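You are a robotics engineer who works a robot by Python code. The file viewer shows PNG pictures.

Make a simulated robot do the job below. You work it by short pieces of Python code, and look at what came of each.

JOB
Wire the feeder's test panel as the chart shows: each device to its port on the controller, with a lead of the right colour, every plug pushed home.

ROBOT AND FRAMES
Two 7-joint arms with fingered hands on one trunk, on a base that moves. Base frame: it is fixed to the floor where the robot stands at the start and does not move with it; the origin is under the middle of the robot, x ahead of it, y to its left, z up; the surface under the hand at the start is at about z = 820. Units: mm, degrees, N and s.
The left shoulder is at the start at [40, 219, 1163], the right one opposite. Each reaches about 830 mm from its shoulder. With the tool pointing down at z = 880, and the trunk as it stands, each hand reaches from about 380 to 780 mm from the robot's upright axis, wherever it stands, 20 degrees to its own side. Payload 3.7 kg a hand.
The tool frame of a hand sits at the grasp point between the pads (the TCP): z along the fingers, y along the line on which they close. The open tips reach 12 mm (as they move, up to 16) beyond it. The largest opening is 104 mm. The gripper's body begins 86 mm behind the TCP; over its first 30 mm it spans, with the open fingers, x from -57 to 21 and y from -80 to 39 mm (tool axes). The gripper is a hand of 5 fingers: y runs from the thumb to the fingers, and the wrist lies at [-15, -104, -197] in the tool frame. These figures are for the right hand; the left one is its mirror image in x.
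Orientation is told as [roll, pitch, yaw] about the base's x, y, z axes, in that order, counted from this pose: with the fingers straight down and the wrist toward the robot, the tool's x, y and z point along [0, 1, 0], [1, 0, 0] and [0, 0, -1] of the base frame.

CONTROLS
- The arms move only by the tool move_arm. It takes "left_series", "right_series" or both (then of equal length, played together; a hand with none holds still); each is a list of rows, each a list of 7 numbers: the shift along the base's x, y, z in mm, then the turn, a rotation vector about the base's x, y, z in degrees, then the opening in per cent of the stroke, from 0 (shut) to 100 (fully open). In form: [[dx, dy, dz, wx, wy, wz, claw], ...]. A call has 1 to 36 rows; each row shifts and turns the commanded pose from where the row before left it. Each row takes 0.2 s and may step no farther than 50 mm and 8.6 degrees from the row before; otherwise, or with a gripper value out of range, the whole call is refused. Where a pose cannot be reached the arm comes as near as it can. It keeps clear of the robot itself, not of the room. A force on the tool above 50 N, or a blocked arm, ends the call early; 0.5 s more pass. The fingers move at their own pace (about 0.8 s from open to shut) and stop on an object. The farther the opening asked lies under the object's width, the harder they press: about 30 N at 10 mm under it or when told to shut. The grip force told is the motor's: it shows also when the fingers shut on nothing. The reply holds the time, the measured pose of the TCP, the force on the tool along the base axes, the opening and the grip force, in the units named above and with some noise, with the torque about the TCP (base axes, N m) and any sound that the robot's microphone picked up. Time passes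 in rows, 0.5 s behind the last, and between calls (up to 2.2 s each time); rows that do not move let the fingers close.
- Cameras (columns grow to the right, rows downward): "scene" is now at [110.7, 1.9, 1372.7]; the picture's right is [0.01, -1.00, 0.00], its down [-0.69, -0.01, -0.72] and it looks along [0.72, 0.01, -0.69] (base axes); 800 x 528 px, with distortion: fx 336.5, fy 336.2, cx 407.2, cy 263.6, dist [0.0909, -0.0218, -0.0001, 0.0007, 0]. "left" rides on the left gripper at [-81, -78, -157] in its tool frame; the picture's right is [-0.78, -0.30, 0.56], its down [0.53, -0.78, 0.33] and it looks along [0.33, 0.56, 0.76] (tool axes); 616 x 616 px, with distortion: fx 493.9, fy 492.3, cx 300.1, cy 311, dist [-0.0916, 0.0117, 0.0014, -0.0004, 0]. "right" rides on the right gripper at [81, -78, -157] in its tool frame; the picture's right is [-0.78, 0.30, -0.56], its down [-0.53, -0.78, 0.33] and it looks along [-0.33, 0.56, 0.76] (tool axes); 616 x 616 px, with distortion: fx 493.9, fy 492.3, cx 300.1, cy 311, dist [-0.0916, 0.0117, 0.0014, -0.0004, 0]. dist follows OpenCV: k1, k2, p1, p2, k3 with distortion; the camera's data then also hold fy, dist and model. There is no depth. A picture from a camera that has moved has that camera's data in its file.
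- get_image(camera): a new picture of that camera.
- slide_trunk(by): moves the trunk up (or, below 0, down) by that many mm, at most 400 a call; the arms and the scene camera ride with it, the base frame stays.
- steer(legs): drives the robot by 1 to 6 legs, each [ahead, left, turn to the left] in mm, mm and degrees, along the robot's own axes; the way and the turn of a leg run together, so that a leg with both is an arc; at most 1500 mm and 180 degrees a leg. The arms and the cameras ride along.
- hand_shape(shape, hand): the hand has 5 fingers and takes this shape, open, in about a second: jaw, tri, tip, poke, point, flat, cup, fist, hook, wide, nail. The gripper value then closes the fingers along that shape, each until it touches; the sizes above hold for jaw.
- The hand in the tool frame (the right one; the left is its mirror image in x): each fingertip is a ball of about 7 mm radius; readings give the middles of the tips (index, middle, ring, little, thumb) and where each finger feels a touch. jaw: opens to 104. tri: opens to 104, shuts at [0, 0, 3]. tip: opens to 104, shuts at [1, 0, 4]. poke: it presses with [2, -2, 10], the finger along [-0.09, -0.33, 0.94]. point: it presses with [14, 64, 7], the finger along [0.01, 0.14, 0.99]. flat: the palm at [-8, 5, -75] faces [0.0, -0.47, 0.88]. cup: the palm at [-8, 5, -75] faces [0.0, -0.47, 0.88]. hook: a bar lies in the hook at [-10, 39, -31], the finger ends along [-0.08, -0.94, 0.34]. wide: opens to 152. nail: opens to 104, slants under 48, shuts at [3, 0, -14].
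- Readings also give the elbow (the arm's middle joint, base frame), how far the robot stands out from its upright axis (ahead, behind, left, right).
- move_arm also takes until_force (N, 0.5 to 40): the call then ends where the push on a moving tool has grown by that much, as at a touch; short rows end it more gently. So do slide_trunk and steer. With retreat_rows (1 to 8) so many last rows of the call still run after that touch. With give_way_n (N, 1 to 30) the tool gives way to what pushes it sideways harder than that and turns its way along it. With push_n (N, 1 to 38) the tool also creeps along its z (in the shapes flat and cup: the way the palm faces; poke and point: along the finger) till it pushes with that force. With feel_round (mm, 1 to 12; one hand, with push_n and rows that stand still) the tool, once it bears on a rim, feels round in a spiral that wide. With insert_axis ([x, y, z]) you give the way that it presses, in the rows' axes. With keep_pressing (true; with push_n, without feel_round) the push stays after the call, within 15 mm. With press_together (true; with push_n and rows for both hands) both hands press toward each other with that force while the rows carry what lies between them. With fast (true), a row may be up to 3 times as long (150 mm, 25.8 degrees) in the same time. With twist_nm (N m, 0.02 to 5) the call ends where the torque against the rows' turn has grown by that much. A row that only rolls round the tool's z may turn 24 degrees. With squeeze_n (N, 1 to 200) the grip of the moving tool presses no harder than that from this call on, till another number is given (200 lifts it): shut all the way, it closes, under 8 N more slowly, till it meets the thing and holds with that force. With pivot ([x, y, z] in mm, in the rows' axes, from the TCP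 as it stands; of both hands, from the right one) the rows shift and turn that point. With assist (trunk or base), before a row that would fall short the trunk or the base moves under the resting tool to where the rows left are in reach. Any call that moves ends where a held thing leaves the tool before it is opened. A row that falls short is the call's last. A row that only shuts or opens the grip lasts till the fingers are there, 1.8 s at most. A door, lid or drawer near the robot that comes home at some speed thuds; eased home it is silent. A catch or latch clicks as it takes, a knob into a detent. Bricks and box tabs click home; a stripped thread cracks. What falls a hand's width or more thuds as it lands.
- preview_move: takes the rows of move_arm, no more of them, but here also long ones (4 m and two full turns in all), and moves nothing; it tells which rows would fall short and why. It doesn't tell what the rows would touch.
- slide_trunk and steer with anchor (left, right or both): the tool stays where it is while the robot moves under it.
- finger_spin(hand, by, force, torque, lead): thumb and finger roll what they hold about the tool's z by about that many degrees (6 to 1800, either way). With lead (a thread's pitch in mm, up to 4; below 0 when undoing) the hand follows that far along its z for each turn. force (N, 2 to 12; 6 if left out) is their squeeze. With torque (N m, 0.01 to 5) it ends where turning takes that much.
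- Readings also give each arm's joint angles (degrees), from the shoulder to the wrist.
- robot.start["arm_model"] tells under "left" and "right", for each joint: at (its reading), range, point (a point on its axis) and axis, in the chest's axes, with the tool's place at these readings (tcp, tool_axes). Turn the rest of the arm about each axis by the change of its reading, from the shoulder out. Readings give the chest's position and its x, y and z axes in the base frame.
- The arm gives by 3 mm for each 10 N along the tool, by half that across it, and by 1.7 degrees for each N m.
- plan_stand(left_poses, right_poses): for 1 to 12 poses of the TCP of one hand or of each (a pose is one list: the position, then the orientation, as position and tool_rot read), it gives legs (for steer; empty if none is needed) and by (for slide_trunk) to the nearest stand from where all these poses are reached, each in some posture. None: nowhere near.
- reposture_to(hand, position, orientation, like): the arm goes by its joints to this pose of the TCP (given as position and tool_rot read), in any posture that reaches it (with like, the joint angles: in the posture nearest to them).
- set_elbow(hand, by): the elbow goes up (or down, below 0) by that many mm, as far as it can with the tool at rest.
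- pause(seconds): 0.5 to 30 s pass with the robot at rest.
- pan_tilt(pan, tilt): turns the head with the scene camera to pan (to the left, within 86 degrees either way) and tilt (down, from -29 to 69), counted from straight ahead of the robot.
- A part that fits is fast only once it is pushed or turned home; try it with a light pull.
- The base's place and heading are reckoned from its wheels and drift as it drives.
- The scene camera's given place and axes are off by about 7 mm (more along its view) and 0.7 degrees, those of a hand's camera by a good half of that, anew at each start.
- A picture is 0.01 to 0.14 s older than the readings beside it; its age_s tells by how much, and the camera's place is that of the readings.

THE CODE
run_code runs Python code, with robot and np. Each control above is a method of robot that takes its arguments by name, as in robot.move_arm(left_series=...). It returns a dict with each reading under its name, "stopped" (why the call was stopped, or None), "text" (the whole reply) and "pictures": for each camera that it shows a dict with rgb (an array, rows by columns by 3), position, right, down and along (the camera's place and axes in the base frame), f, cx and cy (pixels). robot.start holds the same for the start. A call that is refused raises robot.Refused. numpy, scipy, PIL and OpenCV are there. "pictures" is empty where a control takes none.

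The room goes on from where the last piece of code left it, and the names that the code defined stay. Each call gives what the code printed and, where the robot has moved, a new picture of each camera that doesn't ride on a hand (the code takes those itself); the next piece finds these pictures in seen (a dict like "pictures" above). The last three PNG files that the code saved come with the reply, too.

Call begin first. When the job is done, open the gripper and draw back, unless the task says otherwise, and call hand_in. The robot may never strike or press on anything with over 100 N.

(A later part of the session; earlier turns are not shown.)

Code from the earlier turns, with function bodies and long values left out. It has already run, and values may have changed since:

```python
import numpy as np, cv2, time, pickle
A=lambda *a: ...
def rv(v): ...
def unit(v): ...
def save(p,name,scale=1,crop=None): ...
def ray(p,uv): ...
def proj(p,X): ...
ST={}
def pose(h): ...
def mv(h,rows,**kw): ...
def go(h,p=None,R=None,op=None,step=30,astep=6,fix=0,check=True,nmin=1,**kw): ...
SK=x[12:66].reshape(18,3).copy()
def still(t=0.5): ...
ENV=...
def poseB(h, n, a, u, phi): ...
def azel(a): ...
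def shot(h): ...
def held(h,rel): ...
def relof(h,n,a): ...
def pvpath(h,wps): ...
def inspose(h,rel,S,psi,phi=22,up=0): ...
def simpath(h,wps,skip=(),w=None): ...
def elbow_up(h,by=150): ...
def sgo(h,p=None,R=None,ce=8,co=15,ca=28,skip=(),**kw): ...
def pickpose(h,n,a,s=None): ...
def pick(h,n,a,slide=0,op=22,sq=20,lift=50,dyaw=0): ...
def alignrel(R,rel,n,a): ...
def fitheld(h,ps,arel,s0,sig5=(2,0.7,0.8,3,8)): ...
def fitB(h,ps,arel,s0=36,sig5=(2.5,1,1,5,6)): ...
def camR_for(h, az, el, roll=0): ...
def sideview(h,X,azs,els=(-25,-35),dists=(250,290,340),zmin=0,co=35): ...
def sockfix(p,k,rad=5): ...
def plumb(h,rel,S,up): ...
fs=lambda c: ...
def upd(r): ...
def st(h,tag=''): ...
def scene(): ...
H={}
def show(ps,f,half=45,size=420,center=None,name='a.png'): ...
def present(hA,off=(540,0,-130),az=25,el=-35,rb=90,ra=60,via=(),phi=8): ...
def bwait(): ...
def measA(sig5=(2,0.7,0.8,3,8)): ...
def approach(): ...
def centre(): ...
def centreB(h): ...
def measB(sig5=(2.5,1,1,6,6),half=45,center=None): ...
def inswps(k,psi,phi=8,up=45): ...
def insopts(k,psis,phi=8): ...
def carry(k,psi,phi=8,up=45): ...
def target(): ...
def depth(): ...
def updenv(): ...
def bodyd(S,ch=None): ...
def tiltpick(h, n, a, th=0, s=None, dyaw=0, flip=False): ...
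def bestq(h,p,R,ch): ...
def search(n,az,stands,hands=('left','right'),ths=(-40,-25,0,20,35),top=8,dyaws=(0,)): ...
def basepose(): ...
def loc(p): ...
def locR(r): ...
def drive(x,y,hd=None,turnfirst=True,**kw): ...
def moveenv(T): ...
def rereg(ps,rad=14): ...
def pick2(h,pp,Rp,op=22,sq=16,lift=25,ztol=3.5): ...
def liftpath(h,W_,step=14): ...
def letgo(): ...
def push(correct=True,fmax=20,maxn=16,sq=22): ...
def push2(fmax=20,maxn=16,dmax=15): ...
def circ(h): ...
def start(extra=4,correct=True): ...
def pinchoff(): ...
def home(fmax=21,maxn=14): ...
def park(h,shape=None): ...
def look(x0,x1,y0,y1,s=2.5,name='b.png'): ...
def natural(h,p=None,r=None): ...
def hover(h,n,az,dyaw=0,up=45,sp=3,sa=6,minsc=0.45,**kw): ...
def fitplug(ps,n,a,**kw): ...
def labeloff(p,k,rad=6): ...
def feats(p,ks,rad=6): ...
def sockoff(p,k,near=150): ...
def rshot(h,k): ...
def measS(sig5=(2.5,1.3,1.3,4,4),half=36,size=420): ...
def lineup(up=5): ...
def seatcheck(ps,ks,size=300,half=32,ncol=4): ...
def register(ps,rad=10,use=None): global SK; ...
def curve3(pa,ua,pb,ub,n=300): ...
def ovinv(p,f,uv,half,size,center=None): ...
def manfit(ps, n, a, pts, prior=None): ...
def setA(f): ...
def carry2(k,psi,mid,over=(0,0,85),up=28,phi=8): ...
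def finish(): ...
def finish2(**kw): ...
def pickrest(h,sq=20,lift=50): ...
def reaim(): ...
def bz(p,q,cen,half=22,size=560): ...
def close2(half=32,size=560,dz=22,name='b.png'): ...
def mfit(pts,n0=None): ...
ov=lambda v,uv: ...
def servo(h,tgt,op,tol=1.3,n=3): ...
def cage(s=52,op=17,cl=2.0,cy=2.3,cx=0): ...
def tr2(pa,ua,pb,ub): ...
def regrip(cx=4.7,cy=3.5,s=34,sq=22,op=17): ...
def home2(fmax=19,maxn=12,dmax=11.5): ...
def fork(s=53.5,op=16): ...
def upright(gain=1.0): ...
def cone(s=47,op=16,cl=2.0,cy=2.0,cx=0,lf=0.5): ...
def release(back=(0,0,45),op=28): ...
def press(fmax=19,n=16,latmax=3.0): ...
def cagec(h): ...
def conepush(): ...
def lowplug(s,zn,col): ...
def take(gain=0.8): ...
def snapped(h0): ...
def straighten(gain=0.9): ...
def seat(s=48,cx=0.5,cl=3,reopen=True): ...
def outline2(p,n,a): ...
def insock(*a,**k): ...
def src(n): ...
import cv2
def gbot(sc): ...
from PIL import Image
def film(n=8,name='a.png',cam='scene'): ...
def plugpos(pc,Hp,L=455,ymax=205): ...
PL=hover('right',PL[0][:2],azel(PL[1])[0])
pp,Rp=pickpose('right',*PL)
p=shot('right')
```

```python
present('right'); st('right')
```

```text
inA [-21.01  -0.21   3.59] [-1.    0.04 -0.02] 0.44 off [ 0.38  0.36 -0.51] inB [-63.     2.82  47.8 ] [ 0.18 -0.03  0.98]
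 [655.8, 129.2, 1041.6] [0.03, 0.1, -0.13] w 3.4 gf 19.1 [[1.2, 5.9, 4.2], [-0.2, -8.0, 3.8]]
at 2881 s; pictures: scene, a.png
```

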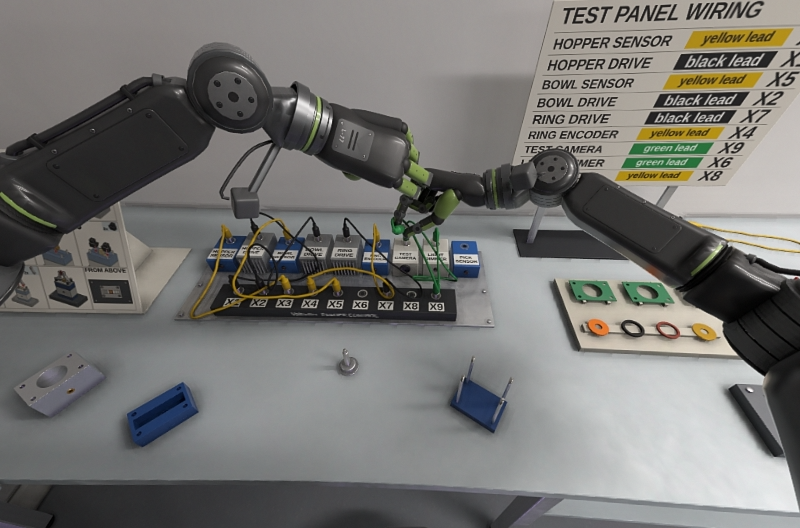

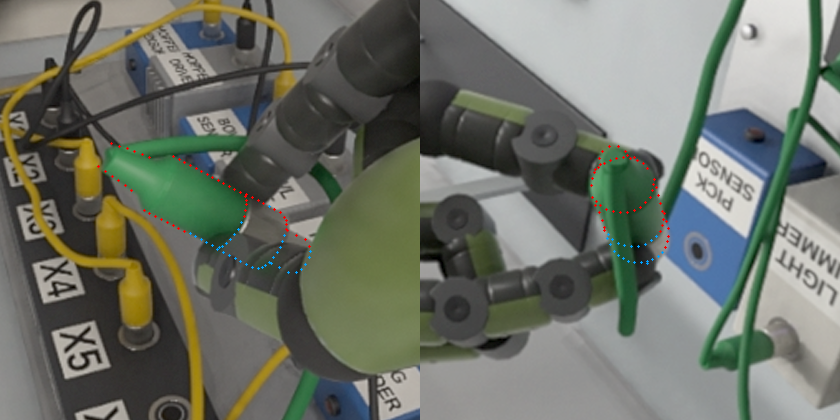

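```python
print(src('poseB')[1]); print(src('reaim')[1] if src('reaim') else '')
hA,hB='right','left'
pA,RA=pose(hA); a=H['a']; n=H['n']
ps=H['ps']
for ang in (-45,-30,-15,0,15,30,45):
    u=rv(a*ang)@H['u']; pB,RB=poseB(hB,n,a,u,8)
    W_=[(pB-RB[:,2]*30+u*60,RB),(pB+u*25-RB[:,2]*8,RB),(pB,RB)]
    print(ang,'A+y in B',(RB.T@RA[:,1]).round(2),pvpath(hB,W_)[:60],simpath(hB,W_))
```

```text
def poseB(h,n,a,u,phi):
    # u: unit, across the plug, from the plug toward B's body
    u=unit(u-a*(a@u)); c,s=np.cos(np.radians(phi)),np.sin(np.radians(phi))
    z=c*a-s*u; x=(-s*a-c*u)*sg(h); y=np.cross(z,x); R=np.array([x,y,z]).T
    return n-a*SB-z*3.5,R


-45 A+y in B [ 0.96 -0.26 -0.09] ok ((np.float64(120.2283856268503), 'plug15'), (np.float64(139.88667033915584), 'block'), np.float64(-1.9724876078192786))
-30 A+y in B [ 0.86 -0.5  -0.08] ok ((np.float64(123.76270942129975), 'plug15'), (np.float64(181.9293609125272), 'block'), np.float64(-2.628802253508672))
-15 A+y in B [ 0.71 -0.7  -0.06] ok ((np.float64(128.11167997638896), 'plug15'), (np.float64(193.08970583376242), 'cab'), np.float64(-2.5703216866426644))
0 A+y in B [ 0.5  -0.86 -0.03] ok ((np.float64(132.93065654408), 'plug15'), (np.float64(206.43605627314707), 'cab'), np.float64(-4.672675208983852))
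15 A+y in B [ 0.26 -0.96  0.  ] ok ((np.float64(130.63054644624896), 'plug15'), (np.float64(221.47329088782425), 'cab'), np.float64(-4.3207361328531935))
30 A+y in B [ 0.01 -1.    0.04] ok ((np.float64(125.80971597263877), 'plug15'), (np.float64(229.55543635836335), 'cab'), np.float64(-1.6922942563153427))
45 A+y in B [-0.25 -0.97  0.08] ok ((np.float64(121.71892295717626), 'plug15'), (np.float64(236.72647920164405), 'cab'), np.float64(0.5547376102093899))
at 2881 s; pictures: scene
```

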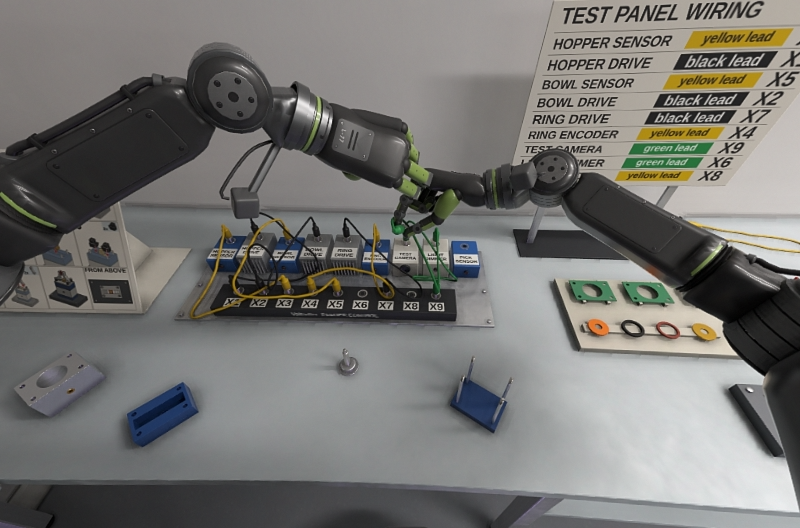

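```python
ps=[shot('right'),shot('left')]
pB0,RB0=poseB(hB,n,a,H['u'],8)
tip=n-a*57
out=[]
for j,p_ in enumerate(ps):
    off=H['ps'][1]['off'] if j==0 else A(0,0,0)
    c=np.ravel(proj(p_,tip+a*22-off)); s=5; x0,y0=int(c[0])-70,int(c[1])-70
    im=cv2.resize(p_['rgb'][y0:y0+140,x0:x0+140],None,fx=s,fy=s,interpolation=cv2.INTER_CUBIC).copy()
    for th,col in ((-150,(255,0,0)),(-120,(255,255,0)),(-90,(0,255,255)),(-60,(255,0,255))):
        e=RB0@A(np.cos(np.radians(th)),np.sin(np.radians(th)),0); e=unit(e-a*(a@e))
        for al in (30,45,60):
            for L in (15,30,45):
                q=tip+(a*np.cos(np.radians(al))+e*np.sin(np.radians(al)))*L-off; u_=np.ravel(proj(p_,q))
                cv2.circle(im,(int((u_[0]-x0)*s),int((u_[1]-y0)*s)),{30:2,45:4,60:6}[al],col,-1 if al<60 else 1)
    out.append(im)
save(np.hstack(out),'a.png')
```

```text
at 2881 s; pictures: a.png
```

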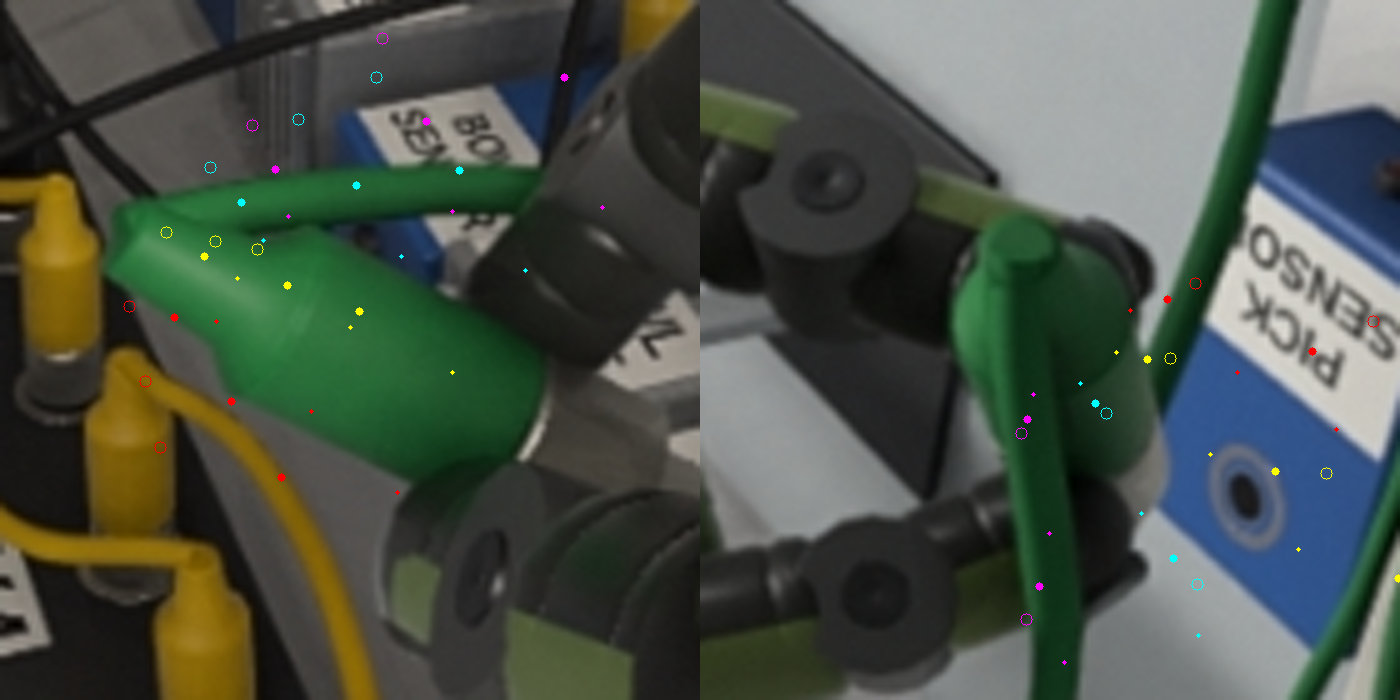

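```python
def rotA(beta):
    pA,RA=pose(hA); nA=pA+RA@H['relA'][0]; Q=rv(a*beta); return nA+Q@(pA-nA),Q@RA
for beta in (-25,-40,-55,-70):
    W_=[rotA(beta)]; print(beta,pvpath(hA,W_)[:80],simpath(hA,W_),(W_[0][1][:,1]).round(2),(W_[0][1][:,2]).round(2))
print(RA[:,1],RA[:,2],a,H['u'])
```

```text
-25 ok ((np.float64(87.45977082931893), 'chart'), (np.float64(130.8685728578597), 'chart'), np.float64(19.284421424929903)) [0.51 0.86 0.07] [-0.45  0.34 -0.82]
-40 ok ((np.float64(79.08294423325106), 'chart'), (np.float64(113.93079270940518), 'chart'), np.float64(19.401486779518642)) [ 0.38  0.91 -0.15] [-0.56  0.1  -0.82]
-55 7 rows: short: row 7 (row 7: the arm is stretched; short by 1.0 mm and 5.0 degre ((np.float64(78.99075873002317), 'chart'), (np.float64(114.47437054811789), 'chart'), np.float64(18.782835492703327)) [ 0.23  0.91 -0.36] [-0.64 -0.14 -0.76]
-70 9 rows: short: row 7, 8, 9 (row 7: the arm is stretched; short by 1.0 mm and 5.0 ((np.float64(79.15444434833583), 'chart'), (np.float64(114.11395013460006), 'chart'), np.float64(-1.0344833879190745)) [ 0.06  0.84 -0.55] [-0.66 -0.38 -0.65]
[0.65 0.64 0.41] [-0.21  0.68 -0.71] [ 0.76 -0.36 -0.54] [ 0.51 -0.26  0.82]
at 2881 s; pictures: scene
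```

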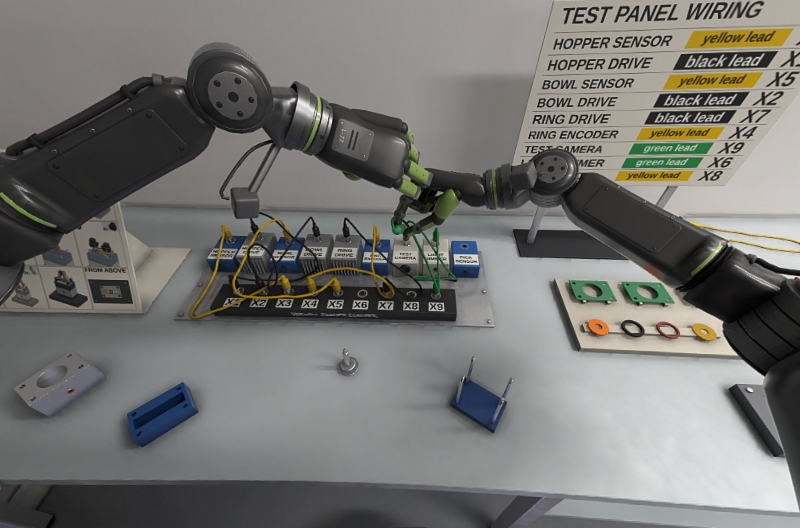

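```python
u=rv(a*35)@H['u']; pB,RB=poseB(hB,n,a,u,8); H['u']=u
H['wait']=(pB-RB[:,2]*35+u*55,RB)
sgo(hB,*H['wait'],op=30,step=20,astep=5,co=5)
sgo(hA,*rotA(-40),step=12,astep=4,co=5); still(); st(hA)
measA()
```

```text
[656.8, 133.7, 1041.6] [-0.49, -0.02, -0.2] w 3.4 gf 19.7 [[0.4, 6.6, 3.6], [0.4, -7.8, 4.5]] 
inA [-16.04   0.1    4.48] [-1.    0.05  0.03] 0.4 off [-0.82 -0.37  0.08] inB [-56.31   1.1   37.75] [0.1  0.03 0.99]
at 2887 s; pictures: scene, a.png
```

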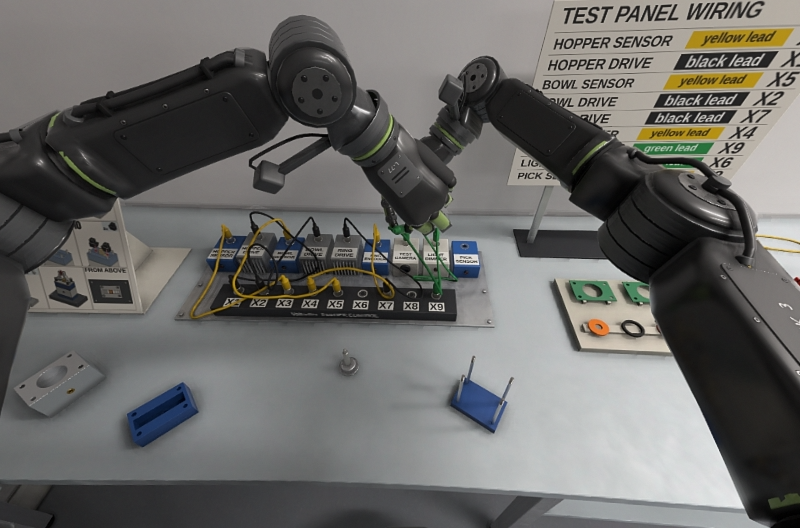

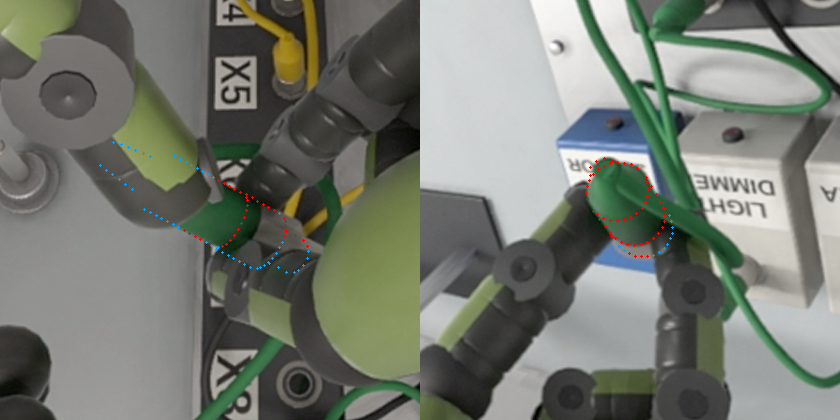

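```python
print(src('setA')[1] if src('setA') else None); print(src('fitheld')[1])
H['relA']=(A(-21.0,-0.2,3.8),unit(A(-1,0.045,0.0)))
nA,aA=held(hA,H['relA']); H['n']=nA+A(-0.2,0,-0.2); H['a']=aA
SB=38
pB,RB=poseB(hB,H['n'],H['a'],H['u'],8)
print(simpath(hB,[(pB+H['u']*25-RB[:,2]*8,RB),(pB,RB)]))
go(hB,pB+H['u']*25-RB[:,2]*8,RB,op=30,step=10)
go(hB,pB,RB,step=4,until_force=2.5); print(ST['stopped']); still()
ps=[shot(hA),shot(hB)]
f=fitheld(hA,ps,H['relA'][1],21,(1.5,0.7,0.8,3,6)); print(relof(hA,*f[:2]),f[2],ps[1]['off'])
nb,ab=relof(hB,f[0]+ps[1]['off'],f[1]); print('inB',nb-ab*SB,ab); show(ps,f,50)
```

```text
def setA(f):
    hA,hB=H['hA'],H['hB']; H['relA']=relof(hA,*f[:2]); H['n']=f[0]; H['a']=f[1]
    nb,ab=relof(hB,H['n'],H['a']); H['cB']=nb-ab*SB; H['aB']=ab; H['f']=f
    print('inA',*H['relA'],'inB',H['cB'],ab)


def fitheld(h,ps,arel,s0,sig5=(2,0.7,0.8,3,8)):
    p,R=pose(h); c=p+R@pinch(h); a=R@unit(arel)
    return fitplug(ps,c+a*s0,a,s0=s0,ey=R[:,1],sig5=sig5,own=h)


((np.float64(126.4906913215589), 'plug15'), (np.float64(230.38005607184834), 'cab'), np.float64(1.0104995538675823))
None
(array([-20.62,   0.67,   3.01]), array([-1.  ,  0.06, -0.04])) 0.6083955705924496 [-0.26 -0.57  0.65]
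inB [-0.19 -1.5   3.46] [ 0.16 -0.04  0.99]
at 2891 s; pictures: scene, a.png
```

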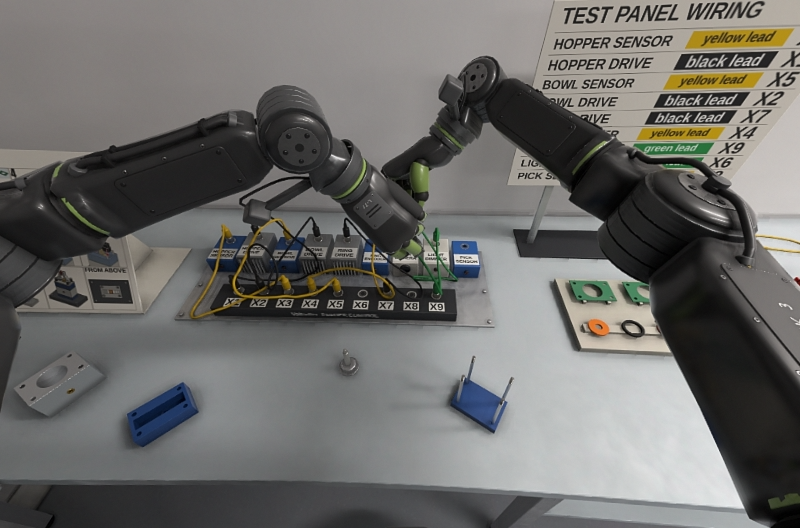

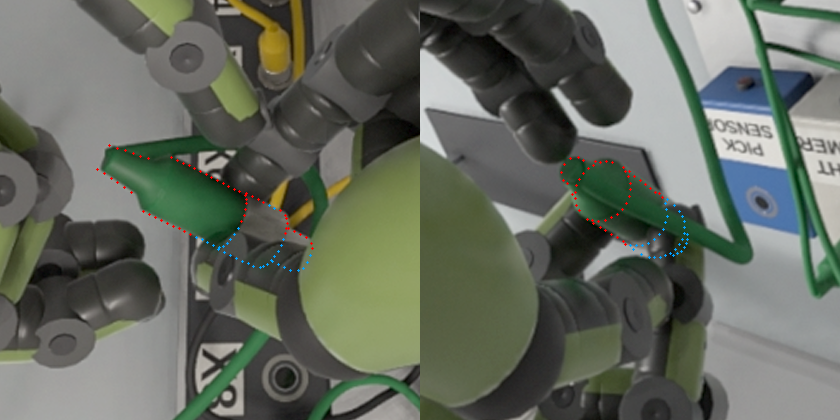

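```python
setA((f[0]+ps[1]['off'],f[1])); H['relA']=relof(hA,*f[:2])
take()
H['s']=38; SB=36
insopts(14,[-40,-30,-20,-10,0,10,20,30])
```

```text
inA [-20.3   -0.04   2.56] [-1.    0.06 -0.04] inB [-0.19 -1.5   3.46] [ 0.16 -0.04  0.99]
2.5% [639.0, 140.8, 1051.4] [0.02, -1.14, -0.22] w 9.6 gf 15.4 [[-7.3, 7.3, 2.6], [5.4, 6.1, 6.4], [-0.8, -3.9, 1.7]] 
    [[-8.3, 10.7, 4.9], [8.3, 8.8, 2.9], [-0.8, -8.8, 0.9]]
alone [638.6, 141.9, 1052.2] [0.5, -0.4, -0.5] w 8.4 gf 12.3 [[-6.0, 6.9, 3.8], [5.2, 5.9, 5.6], [-0.3, -4.9, 2.2]] 
    [[-8.3, 10.7, 4.9], [8.5, 8.4, 3.0], [-1.2, -10.2, 1.4]]
inB [ 0.72 -2.48 42.27] [ 0.03 -0.1   0.99] 0.57 off [-0.68 -0.48 -0.27]
-40 hand 14 plug13 arm 141 spindle other 7 27 rows: hort: row 12, 13, 14, 15, 16, 17, 18, 19, 20, 21, 22, 23, 24, 25 (row 12: joint 6
-30 hand 16 plug13 arm 139 cab other 26 ok
-20 hand 17 plug13 arm 133 cab other 48 ok
-10 hand 17 plug13 arm 114 block other 64 ok
0 hand 17 plug13 arm 124 cab other 65 ok
10 hand 17 plug13 arm 119 cab other 65 ok
20 hand 19 plug13 arm 114 cab other 66 ok
30 hand 20 plug15 arm 108 cab other 67 ok
at 2899 s; pictures: scene, a.png
```

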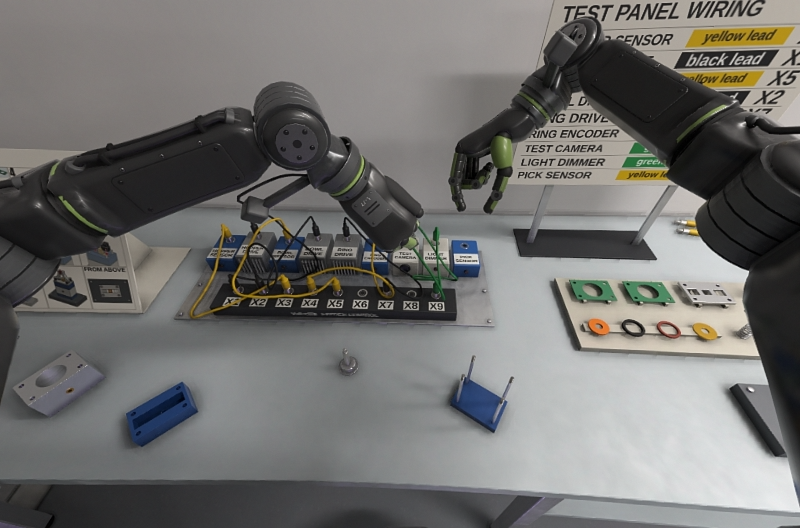

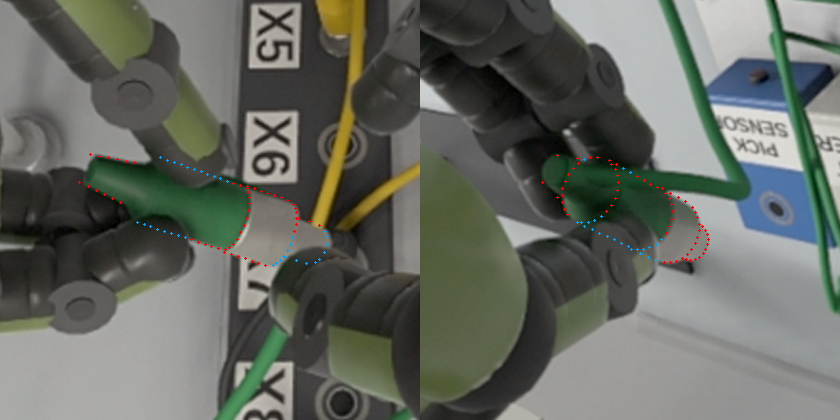

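```python
p,R=pose('right'); sgo('right',p+A(-60,-40,0),locR((0,-10,50)))
H['k']=14; p,R=inspose('left',H['relB'],SK[14],0,phi=8,up=0); H['pI']=(p,R)
W_=[(A(620,180,1060),R),(p+A(-55,0,115),R)]
print(pvpath('left',W_),simpath('left',W_))
for w in W_: sgo('left',*w,step=14,astep=5,skip=('ctrl','dev'))
st('left')
sideview('right',SK[14]+A(0,0,45),[55,70,40],els=(-25,-35),zmin=955,dists=(340,400))
pr,pl=shot('right'),shot('left'); save(np.hstack([pr['rgb'],pl['rgb']]),'a.png')
```

```text
ok ((np.float64(108.02923945426734), 'plug15'), (np.float64(193.94242740253173), 'cab'), np.float64(88.56755258009159))
 [615.5, 215.9, 1012.6] [0.7, -0.2, 0.1] w 4.7 gf 3.8 [[-5.4, 6.2, 4.0], [5.2, 3.5, 4.2], [0.0, -6.2, 3.2]] 
view 340 55 -25 0
at 2914 s; pictures: scene, a.png
```

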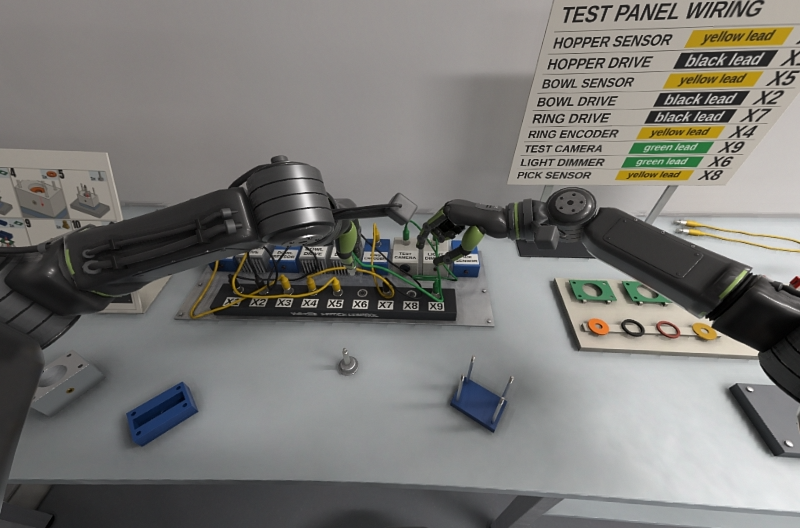

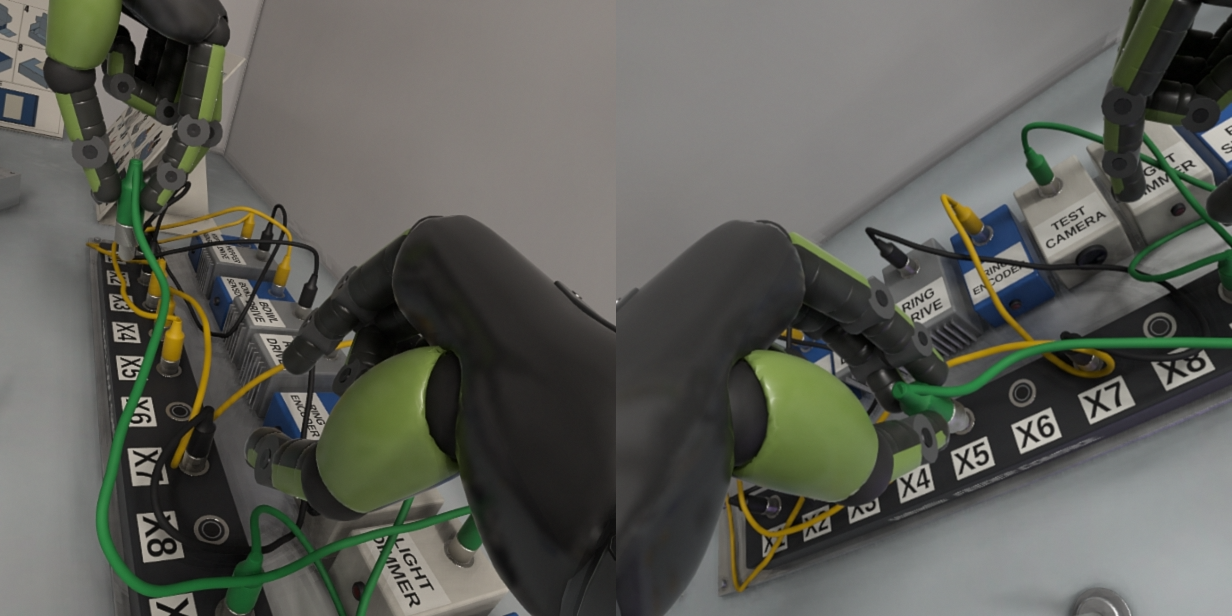

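```python
def tri_curve(pa,uvs,pb,poly):
    poly=np.array(poly,float); pts=np.vstack([np.linspace(poly[i],poly[i+1],20) for i in range(len(poly)-1)])
    for uv in uvs:
        d=ray(pa,uv); o=A(pa['position']); T=np.arange(150,600,1.0); Q=o+T[:,None]*d; U=np.array([np.ravel(proj(pb,q)) for q in Q])
        D=np.linalg.norm(U[:,None]-pts[None],axis=2).min(1); i=D.argmin(); print(uv,Q[i].round(0),round(D[i],1))
tri_curve(pr,[(200,312),(207,335),(208,360),(204,385),(196,405)],pl,[(950-616,362),(980-616,353),(1010-616,347),(1040-616,344),(1080-616,348),(1105-616,356)])
print(SK[14]); st('left'); print(A(ST['left_fingertips'])[[0,1,4]])
```

```text
(200, 312) [676. 228. 931.] 0.3
(207, 335) [683. 223. 916.] 0.0
(208, 360) [678. 201. 911.] 0.3
(204, 385) [670. 182. 907.] 0.4
(196, 405) [662. 168. 903.] 0.4
[673.63 214.57 855.1 ]
 [615.6, 216.0, 1012.7] [-0.12, -0.27, -0.4] w 4.7 gf 4.4 [[-5.7, 5.9, 3.8], [5.5, 4.0, 4.4], [0.2, -6.0, 2.9]] 
[[ -9.3   9.8   4.3]
 [  8.9   7.9   4.5]
 [ -0.2 -12.2   3.7]]
at 2914 s; pictures: none, as the robot has not moved
```

```python
p,R=H['pI']
go('left',p+A(-38,0,60),R,step=10); still(); measS(half=60,size=460)
```

```text
reg [-0.02  1.66] 5 [-0.08 -0.17] 6 inB [ 1.98  0.54 43.49] [ 0.08 -0.02  1.  ] 0.54 nose-sock [-33.71   0.32  61.05] axis [ 0.08  0.04 -1.  ]
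at 2916 s; pictures: scene, a.png
```

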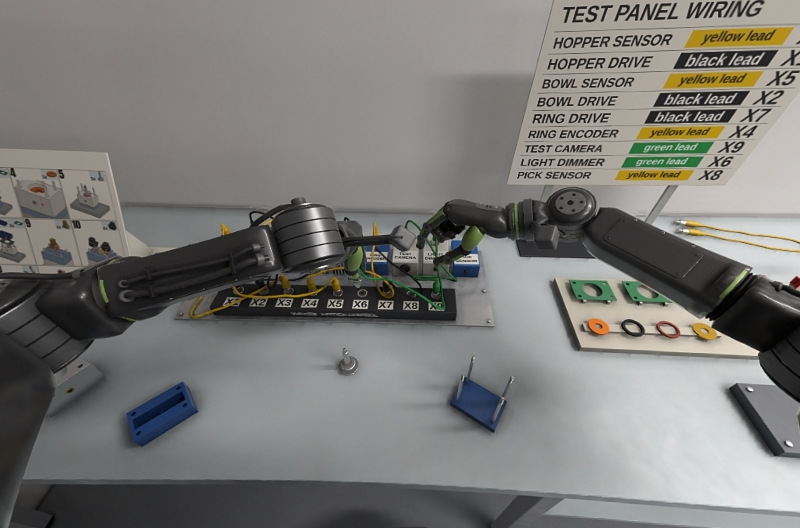

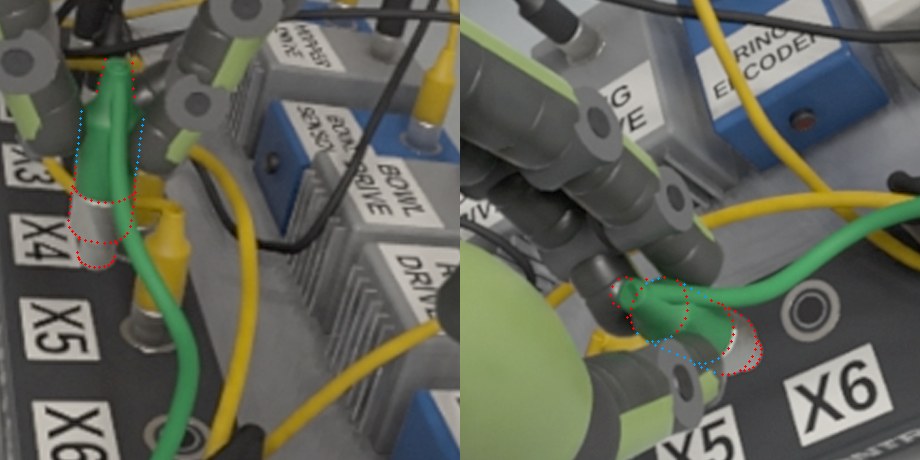

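```python
p,R=alignrel(pose('left')[1],H['relB'],H['S']+A(0,0,12),A(0,0,-1))
print(simpath('left',[(p+A(-34,0,0),R),(p,R)],skip=('ctrl','dev')))
go('left',p+A(-34,0,0),R,step=6,until_force=3); print(ST['stopped']); st('left')
go('left',p,R,step=5,until_force=3); print(ST['stopped']); still(); st('left')
measS(half=40,size=460)
```

```text
((np.float64(25.48065003210381), 'plug13'), (np.float64(137.9974948870207), 'cab'), np.float64(85.52312281810265))
None
 [638.2, 215.8, 908.3] [0.7, 0.4, -0.3] w 4.7 gf 4.4 [[-6.2, 6.2, 3.9], [5.0, 3.7, 3.8], [-0.6, -5.8, 2.8]] 
None
 [671.7, 214.9, 909.8] [-0.26, 0.88, -0.01] w 4.7 gf 3.5 [[-5.3, 7.0, 4.3], [5.1, 4.4, 3.7], [0.0, -5.8, 2.7]] 
reg [-0.01  1.71] 6 [ 0.5  -1.39] 5 inB [ 2.26  0.86 42.15] [ 0.09 -0.03  1.  ] 0.51 nose-sock [-0.68  0.59 12.53] axis [-0.01  0.01 -1.  ]
at 2921 s; pictures: scene, a.png
```

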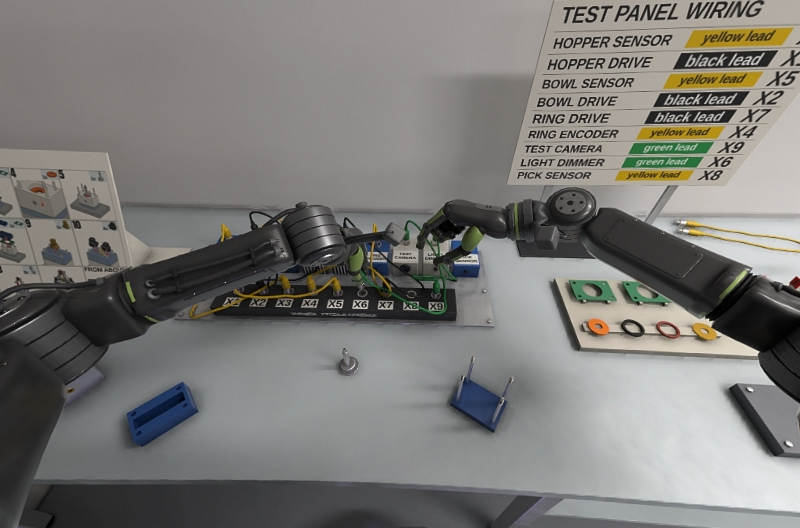

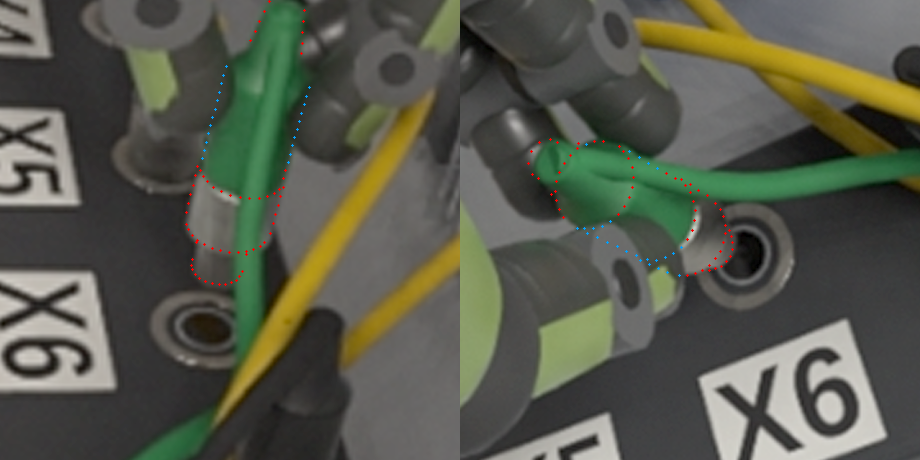

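```python
lineup()
```

```text
reg [0.02 1.71] 6 [-1.07  0.91] 5 inB [ 2.47 -0.68 41.73] [ 0.08 -0.04  1.  ] 0.5 nose-sock [ 0.42 -1.58  6.01] axis [-0.   -0.01 -1.  ]
 [672.2, 215.0, 902.9] [-0.44, 0.7, 0.05] w 4.7 gf 4.1 [[-5.8, 6.4, 4.5], [6.3, 3.9, 4.1], [0.5, -6.2, 2.9]]
at 2923 s; pictures: scene, a.png
```

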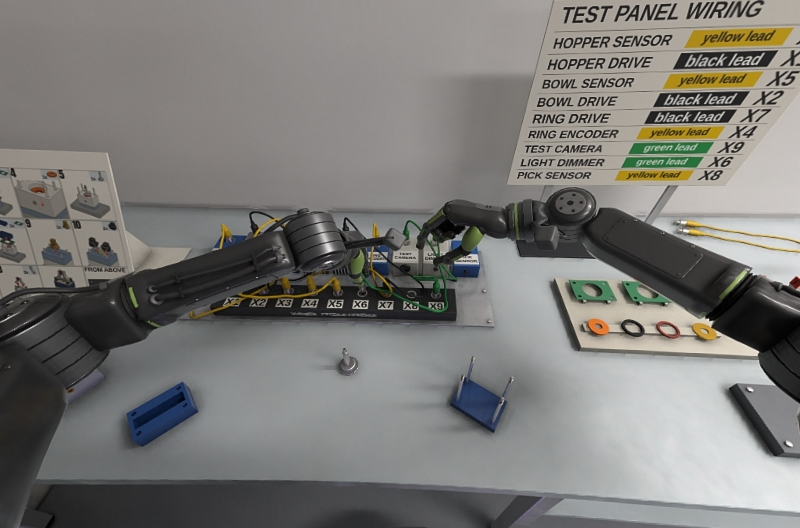

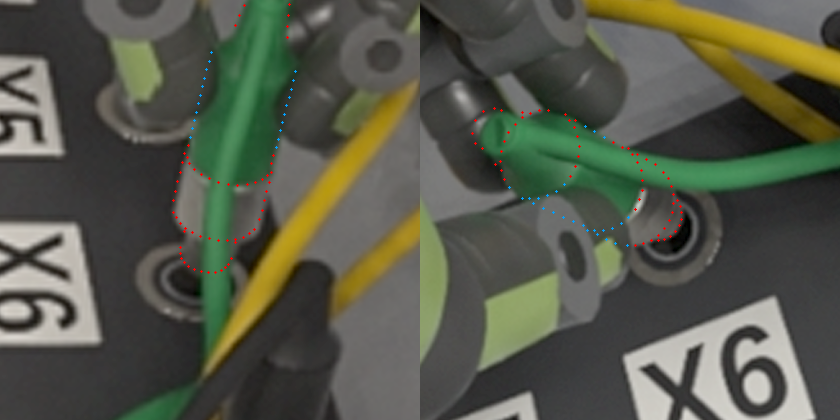

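```python
es=[H['err'].copy()]
for i in range(2):
    measS(half=28,size=480); es.append(H['err'].copy())
e=np.mean(es,0); print(e)
```

```text
reg [0.02 1.71] 6 [-1.07  0.91] 5 inB [ 2.57 -0.61 41.99] [ 0.08 -0.04  1.  ] 0.5 nose-sock [ 0.5  -1.51  5.75] axis [-0. -0. -1.]
reg [0.02 1.71] 6 [-1.07  0.91] 5 inB [ 2.5  -0.67 41.8 ] [ 0.08 -0.04  1.  ] 0.5 nose-sock [ 0.43 -1.56  5.95] axis [-0. -0. -1.]
[ 0.45 -1.55  5.9 ]
at 2923 s; pictures: a.png
```

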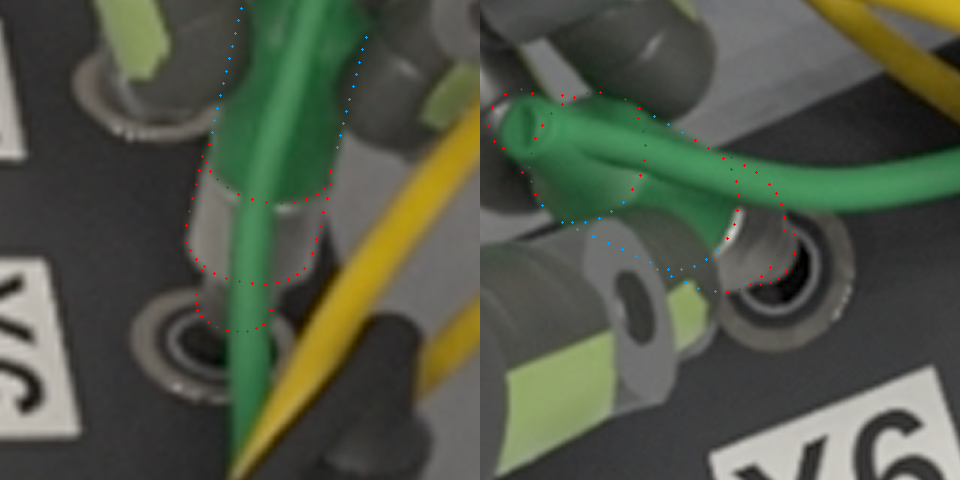

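```python
mv('left',[[-0.4,1.1,0,0,0,0,2.5],[0,0,0,0,0,0,2.5]])
start(extra=0.5,correct=False)
```

```text
0.9:[-0.2, 0.2, 1.6] 2.6:[-0.3, 0.8, 2.9] 3.3:[-0.4, 0.8, 4.6] 5.5:[-0.6, 0.2, 4.7]
 [672.7, 217.2, 891.4] [-0.59, 0.17, 4.73] w 4.7 gf 5.9 [[-6.7, 4.8, 3.7], [5.9, 3.9, 2.7], [0.2, -5.7, 3.3]] 
in socket: depth 3.7 axis [ 0.01 -0.04 -1.  ] 0.56 6 5
at 2929 s; pictures: scene, a.png
```

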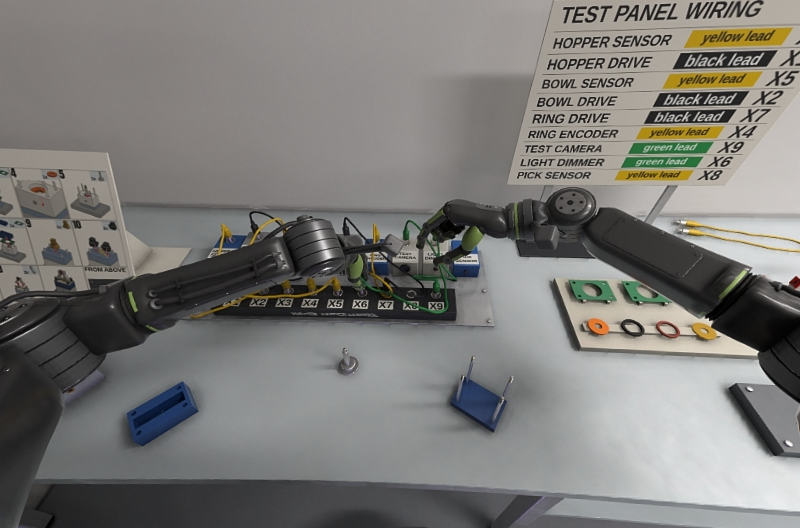

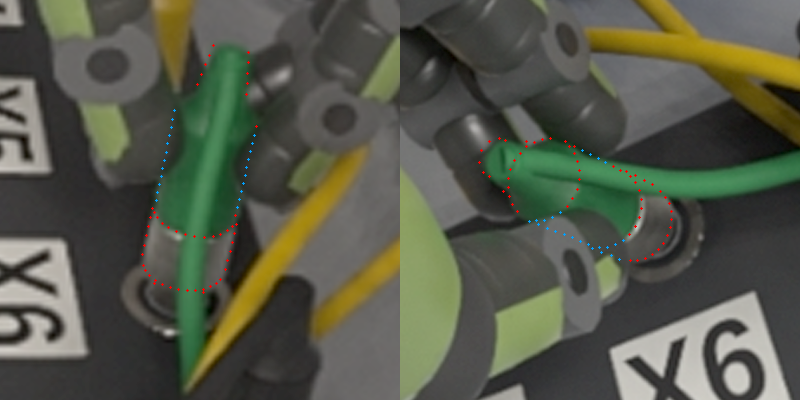

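```python
print(seat())
```

```text
in socket: depth 3.5 axis [ 0.01 -0.03 -1.  ] 0.61 6 5
placed [672.3, 215.2, 903.6] [-0.9, 0.2, 1.1] w 16.4 gf 0.2 [] 
   tgt [671.24 215.61 902.92]
10% [672.2, 215.0, 904.1] [-0.24, 0.71, 0.85] w 12.1 gf 6.1 [[4.7, 7.8, 9.0], [1.2, -2.6, 4.1]] 
    [[-8.4, 9.6, 2.3], [9.0, 11.6, 2.9], [-1.5, -7.8, 1.5]]
6% [671.8, 214.2, 904.4] [0.58, 0.62, 2.6] w 8.3 gf 10.2 [[5.0, 8.3, 9.8], [1.1, -1.5, 2.9]] 
    [[-7.4, 6.3, 2.0], [8.4, 9.9, 3.6], [-1.4, -6.5, 0.9]]
3% [672.0, 214.5, 904.7] [1.29, 0.63, 3.16] w 6.2 gf 10.9 [[4.6, 8.0, 10.0], [2.0, -1.8, 2.5]] 
    [[-7.5, 5.2, 2.3], [8.4, 9.9, 3.6], [-0.7, -5.8, 0.5]]
in socket: depth 3.7 axis [-0.04 -0.06 -1.  ] 0.56 6 5
moved [-1.9 -2.7  0. ] [671.3, 212.9, 905.2] [1.04, 1.26, 4.73] w 4.3 gf 4.3 [[5.1, 6.7, 10.5], [1.1, -3.0, 2.3]] 
  >> heard snap
904.9:[0.5, 0.9, 5.3] 904.4:[1.1, 1.1, 8.1] 903.9:[0.5, 0.8, 9.2] 903.7:[0.5, 0.6, 10.7] 899.2:[0.3, 0.6, 9.9] 898.2:[-0.2, 1.3, 10.7] 896.9:[-0.2, 1.4, 12.8] 898.0:[0.0, 1.4, 13.7]
 [671.9, 212.9, 898.0] [0.02, 1.45, 13.72] w 4.9 gf 5.0 [[5.4, 7.5, 9.2], [-1.6, -4.5, 7.3]] 
SNAP
898.0:[-0.8, 1.5, 16.7]
 [672.1, 212.8, 898.0] [-0.8, 1.47, 16.72] w 3.5 gf 1.1 [[-5.4, 3.6, 7.7], [4.9, 7.3, 9.4], [-0.8, -6.2, 6.9]] 
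no snap
True
at 2950 s; pictures: scene, a.png, b.png
```

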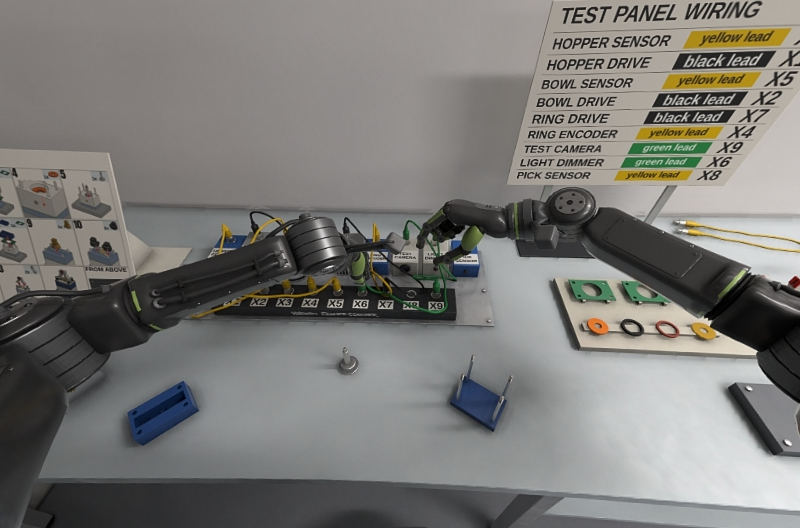

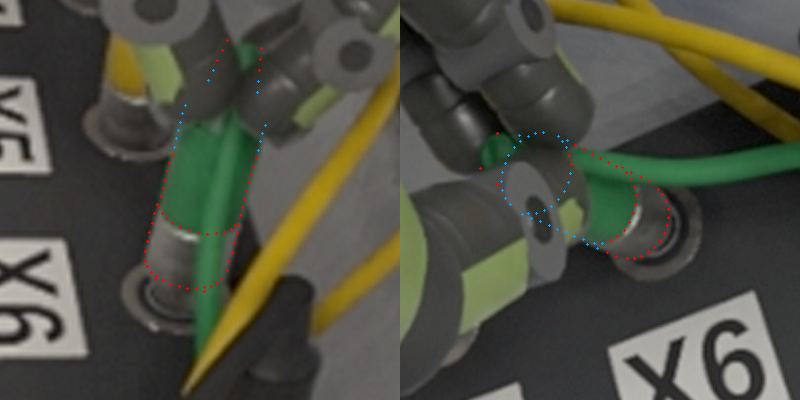

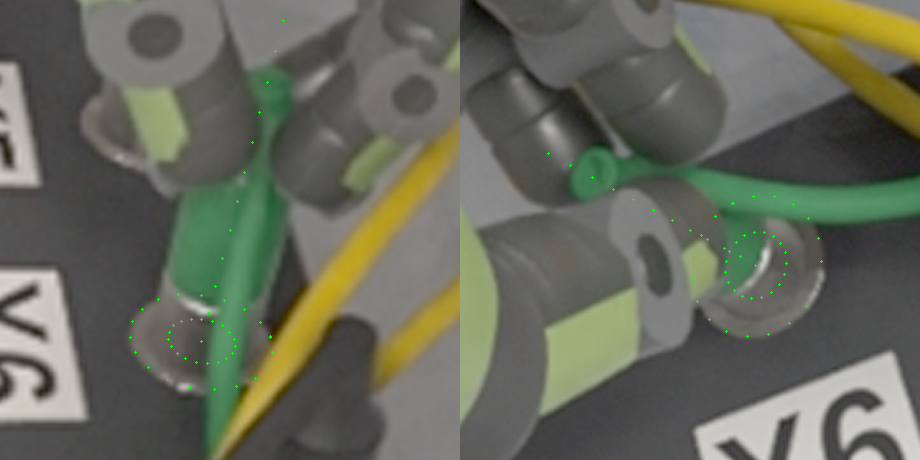

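```python
H.pop('s',None)
release(back=(-6,4,55),op=24)
```

```text
away [664.3, 217.6, 948.0] [0.2, 0.0, -0.7] w 24.9 gf 0.0 [] 
in socket: depth 9.7 axis [ 0.01  0.   -1.  ] 0.62 6 5
at 2957 s; pictures: scene, a.png
```

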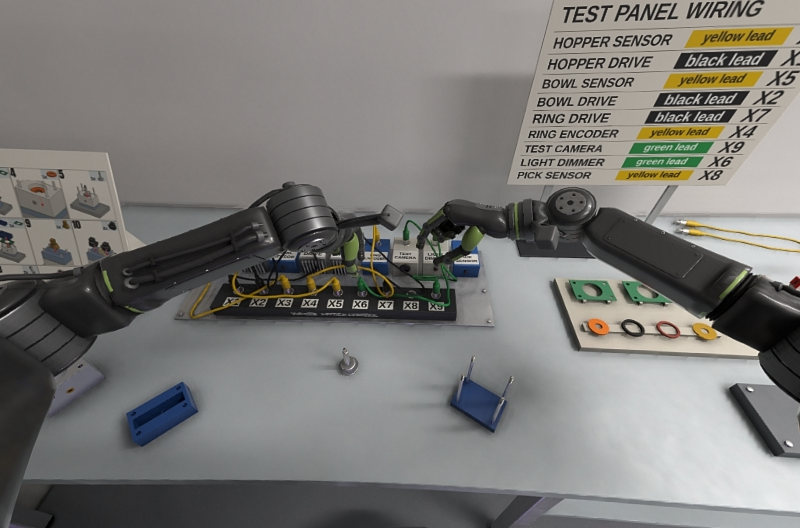

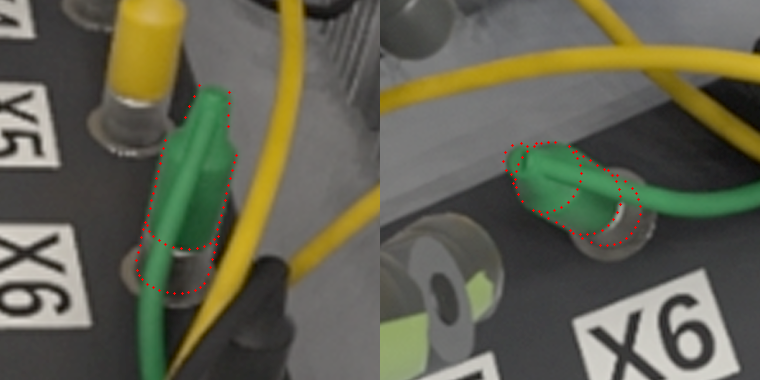

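```python
p,R=pose('left'); go('left',p+A(-15,5,60),step=12)
p,R=pose('right'); go('right',p+A(-10,-10,50),step=12)
park('right','tip'); park('left','tip')
sc=scene(); im=Image.fromarray(sc['rgb']).crop((180,190,510,340)).resize((1320,600),Image.LANCZOS); save(np.array(im),'a.png')
for k in ('tray','key','upr','jig','chart','chartlegs','table'): print(k,ENV[k][0].round(),ENV[k][1])
print(basepose())
```

```text
tray [ 620. -471.  842.] [ 90. 295.  22.]
key [ 659. -709.  888.] [18. 50. 68.]
upr [ 667. -574.  858.] [18. 50. 37.]
jig [ 423. -470.  835.] [58. 85. 17.]
chart [ 847. -290. 1130.] [ 15. 205. 145.]
chartlegs [ 842. -290.  900.] [ 12. 135.  85.]
table [672. -20. 800.] [ 320. 1500.   20.]
[128.  147.9  -2.6]
at 2969 s; pictures: scene, a.png
```

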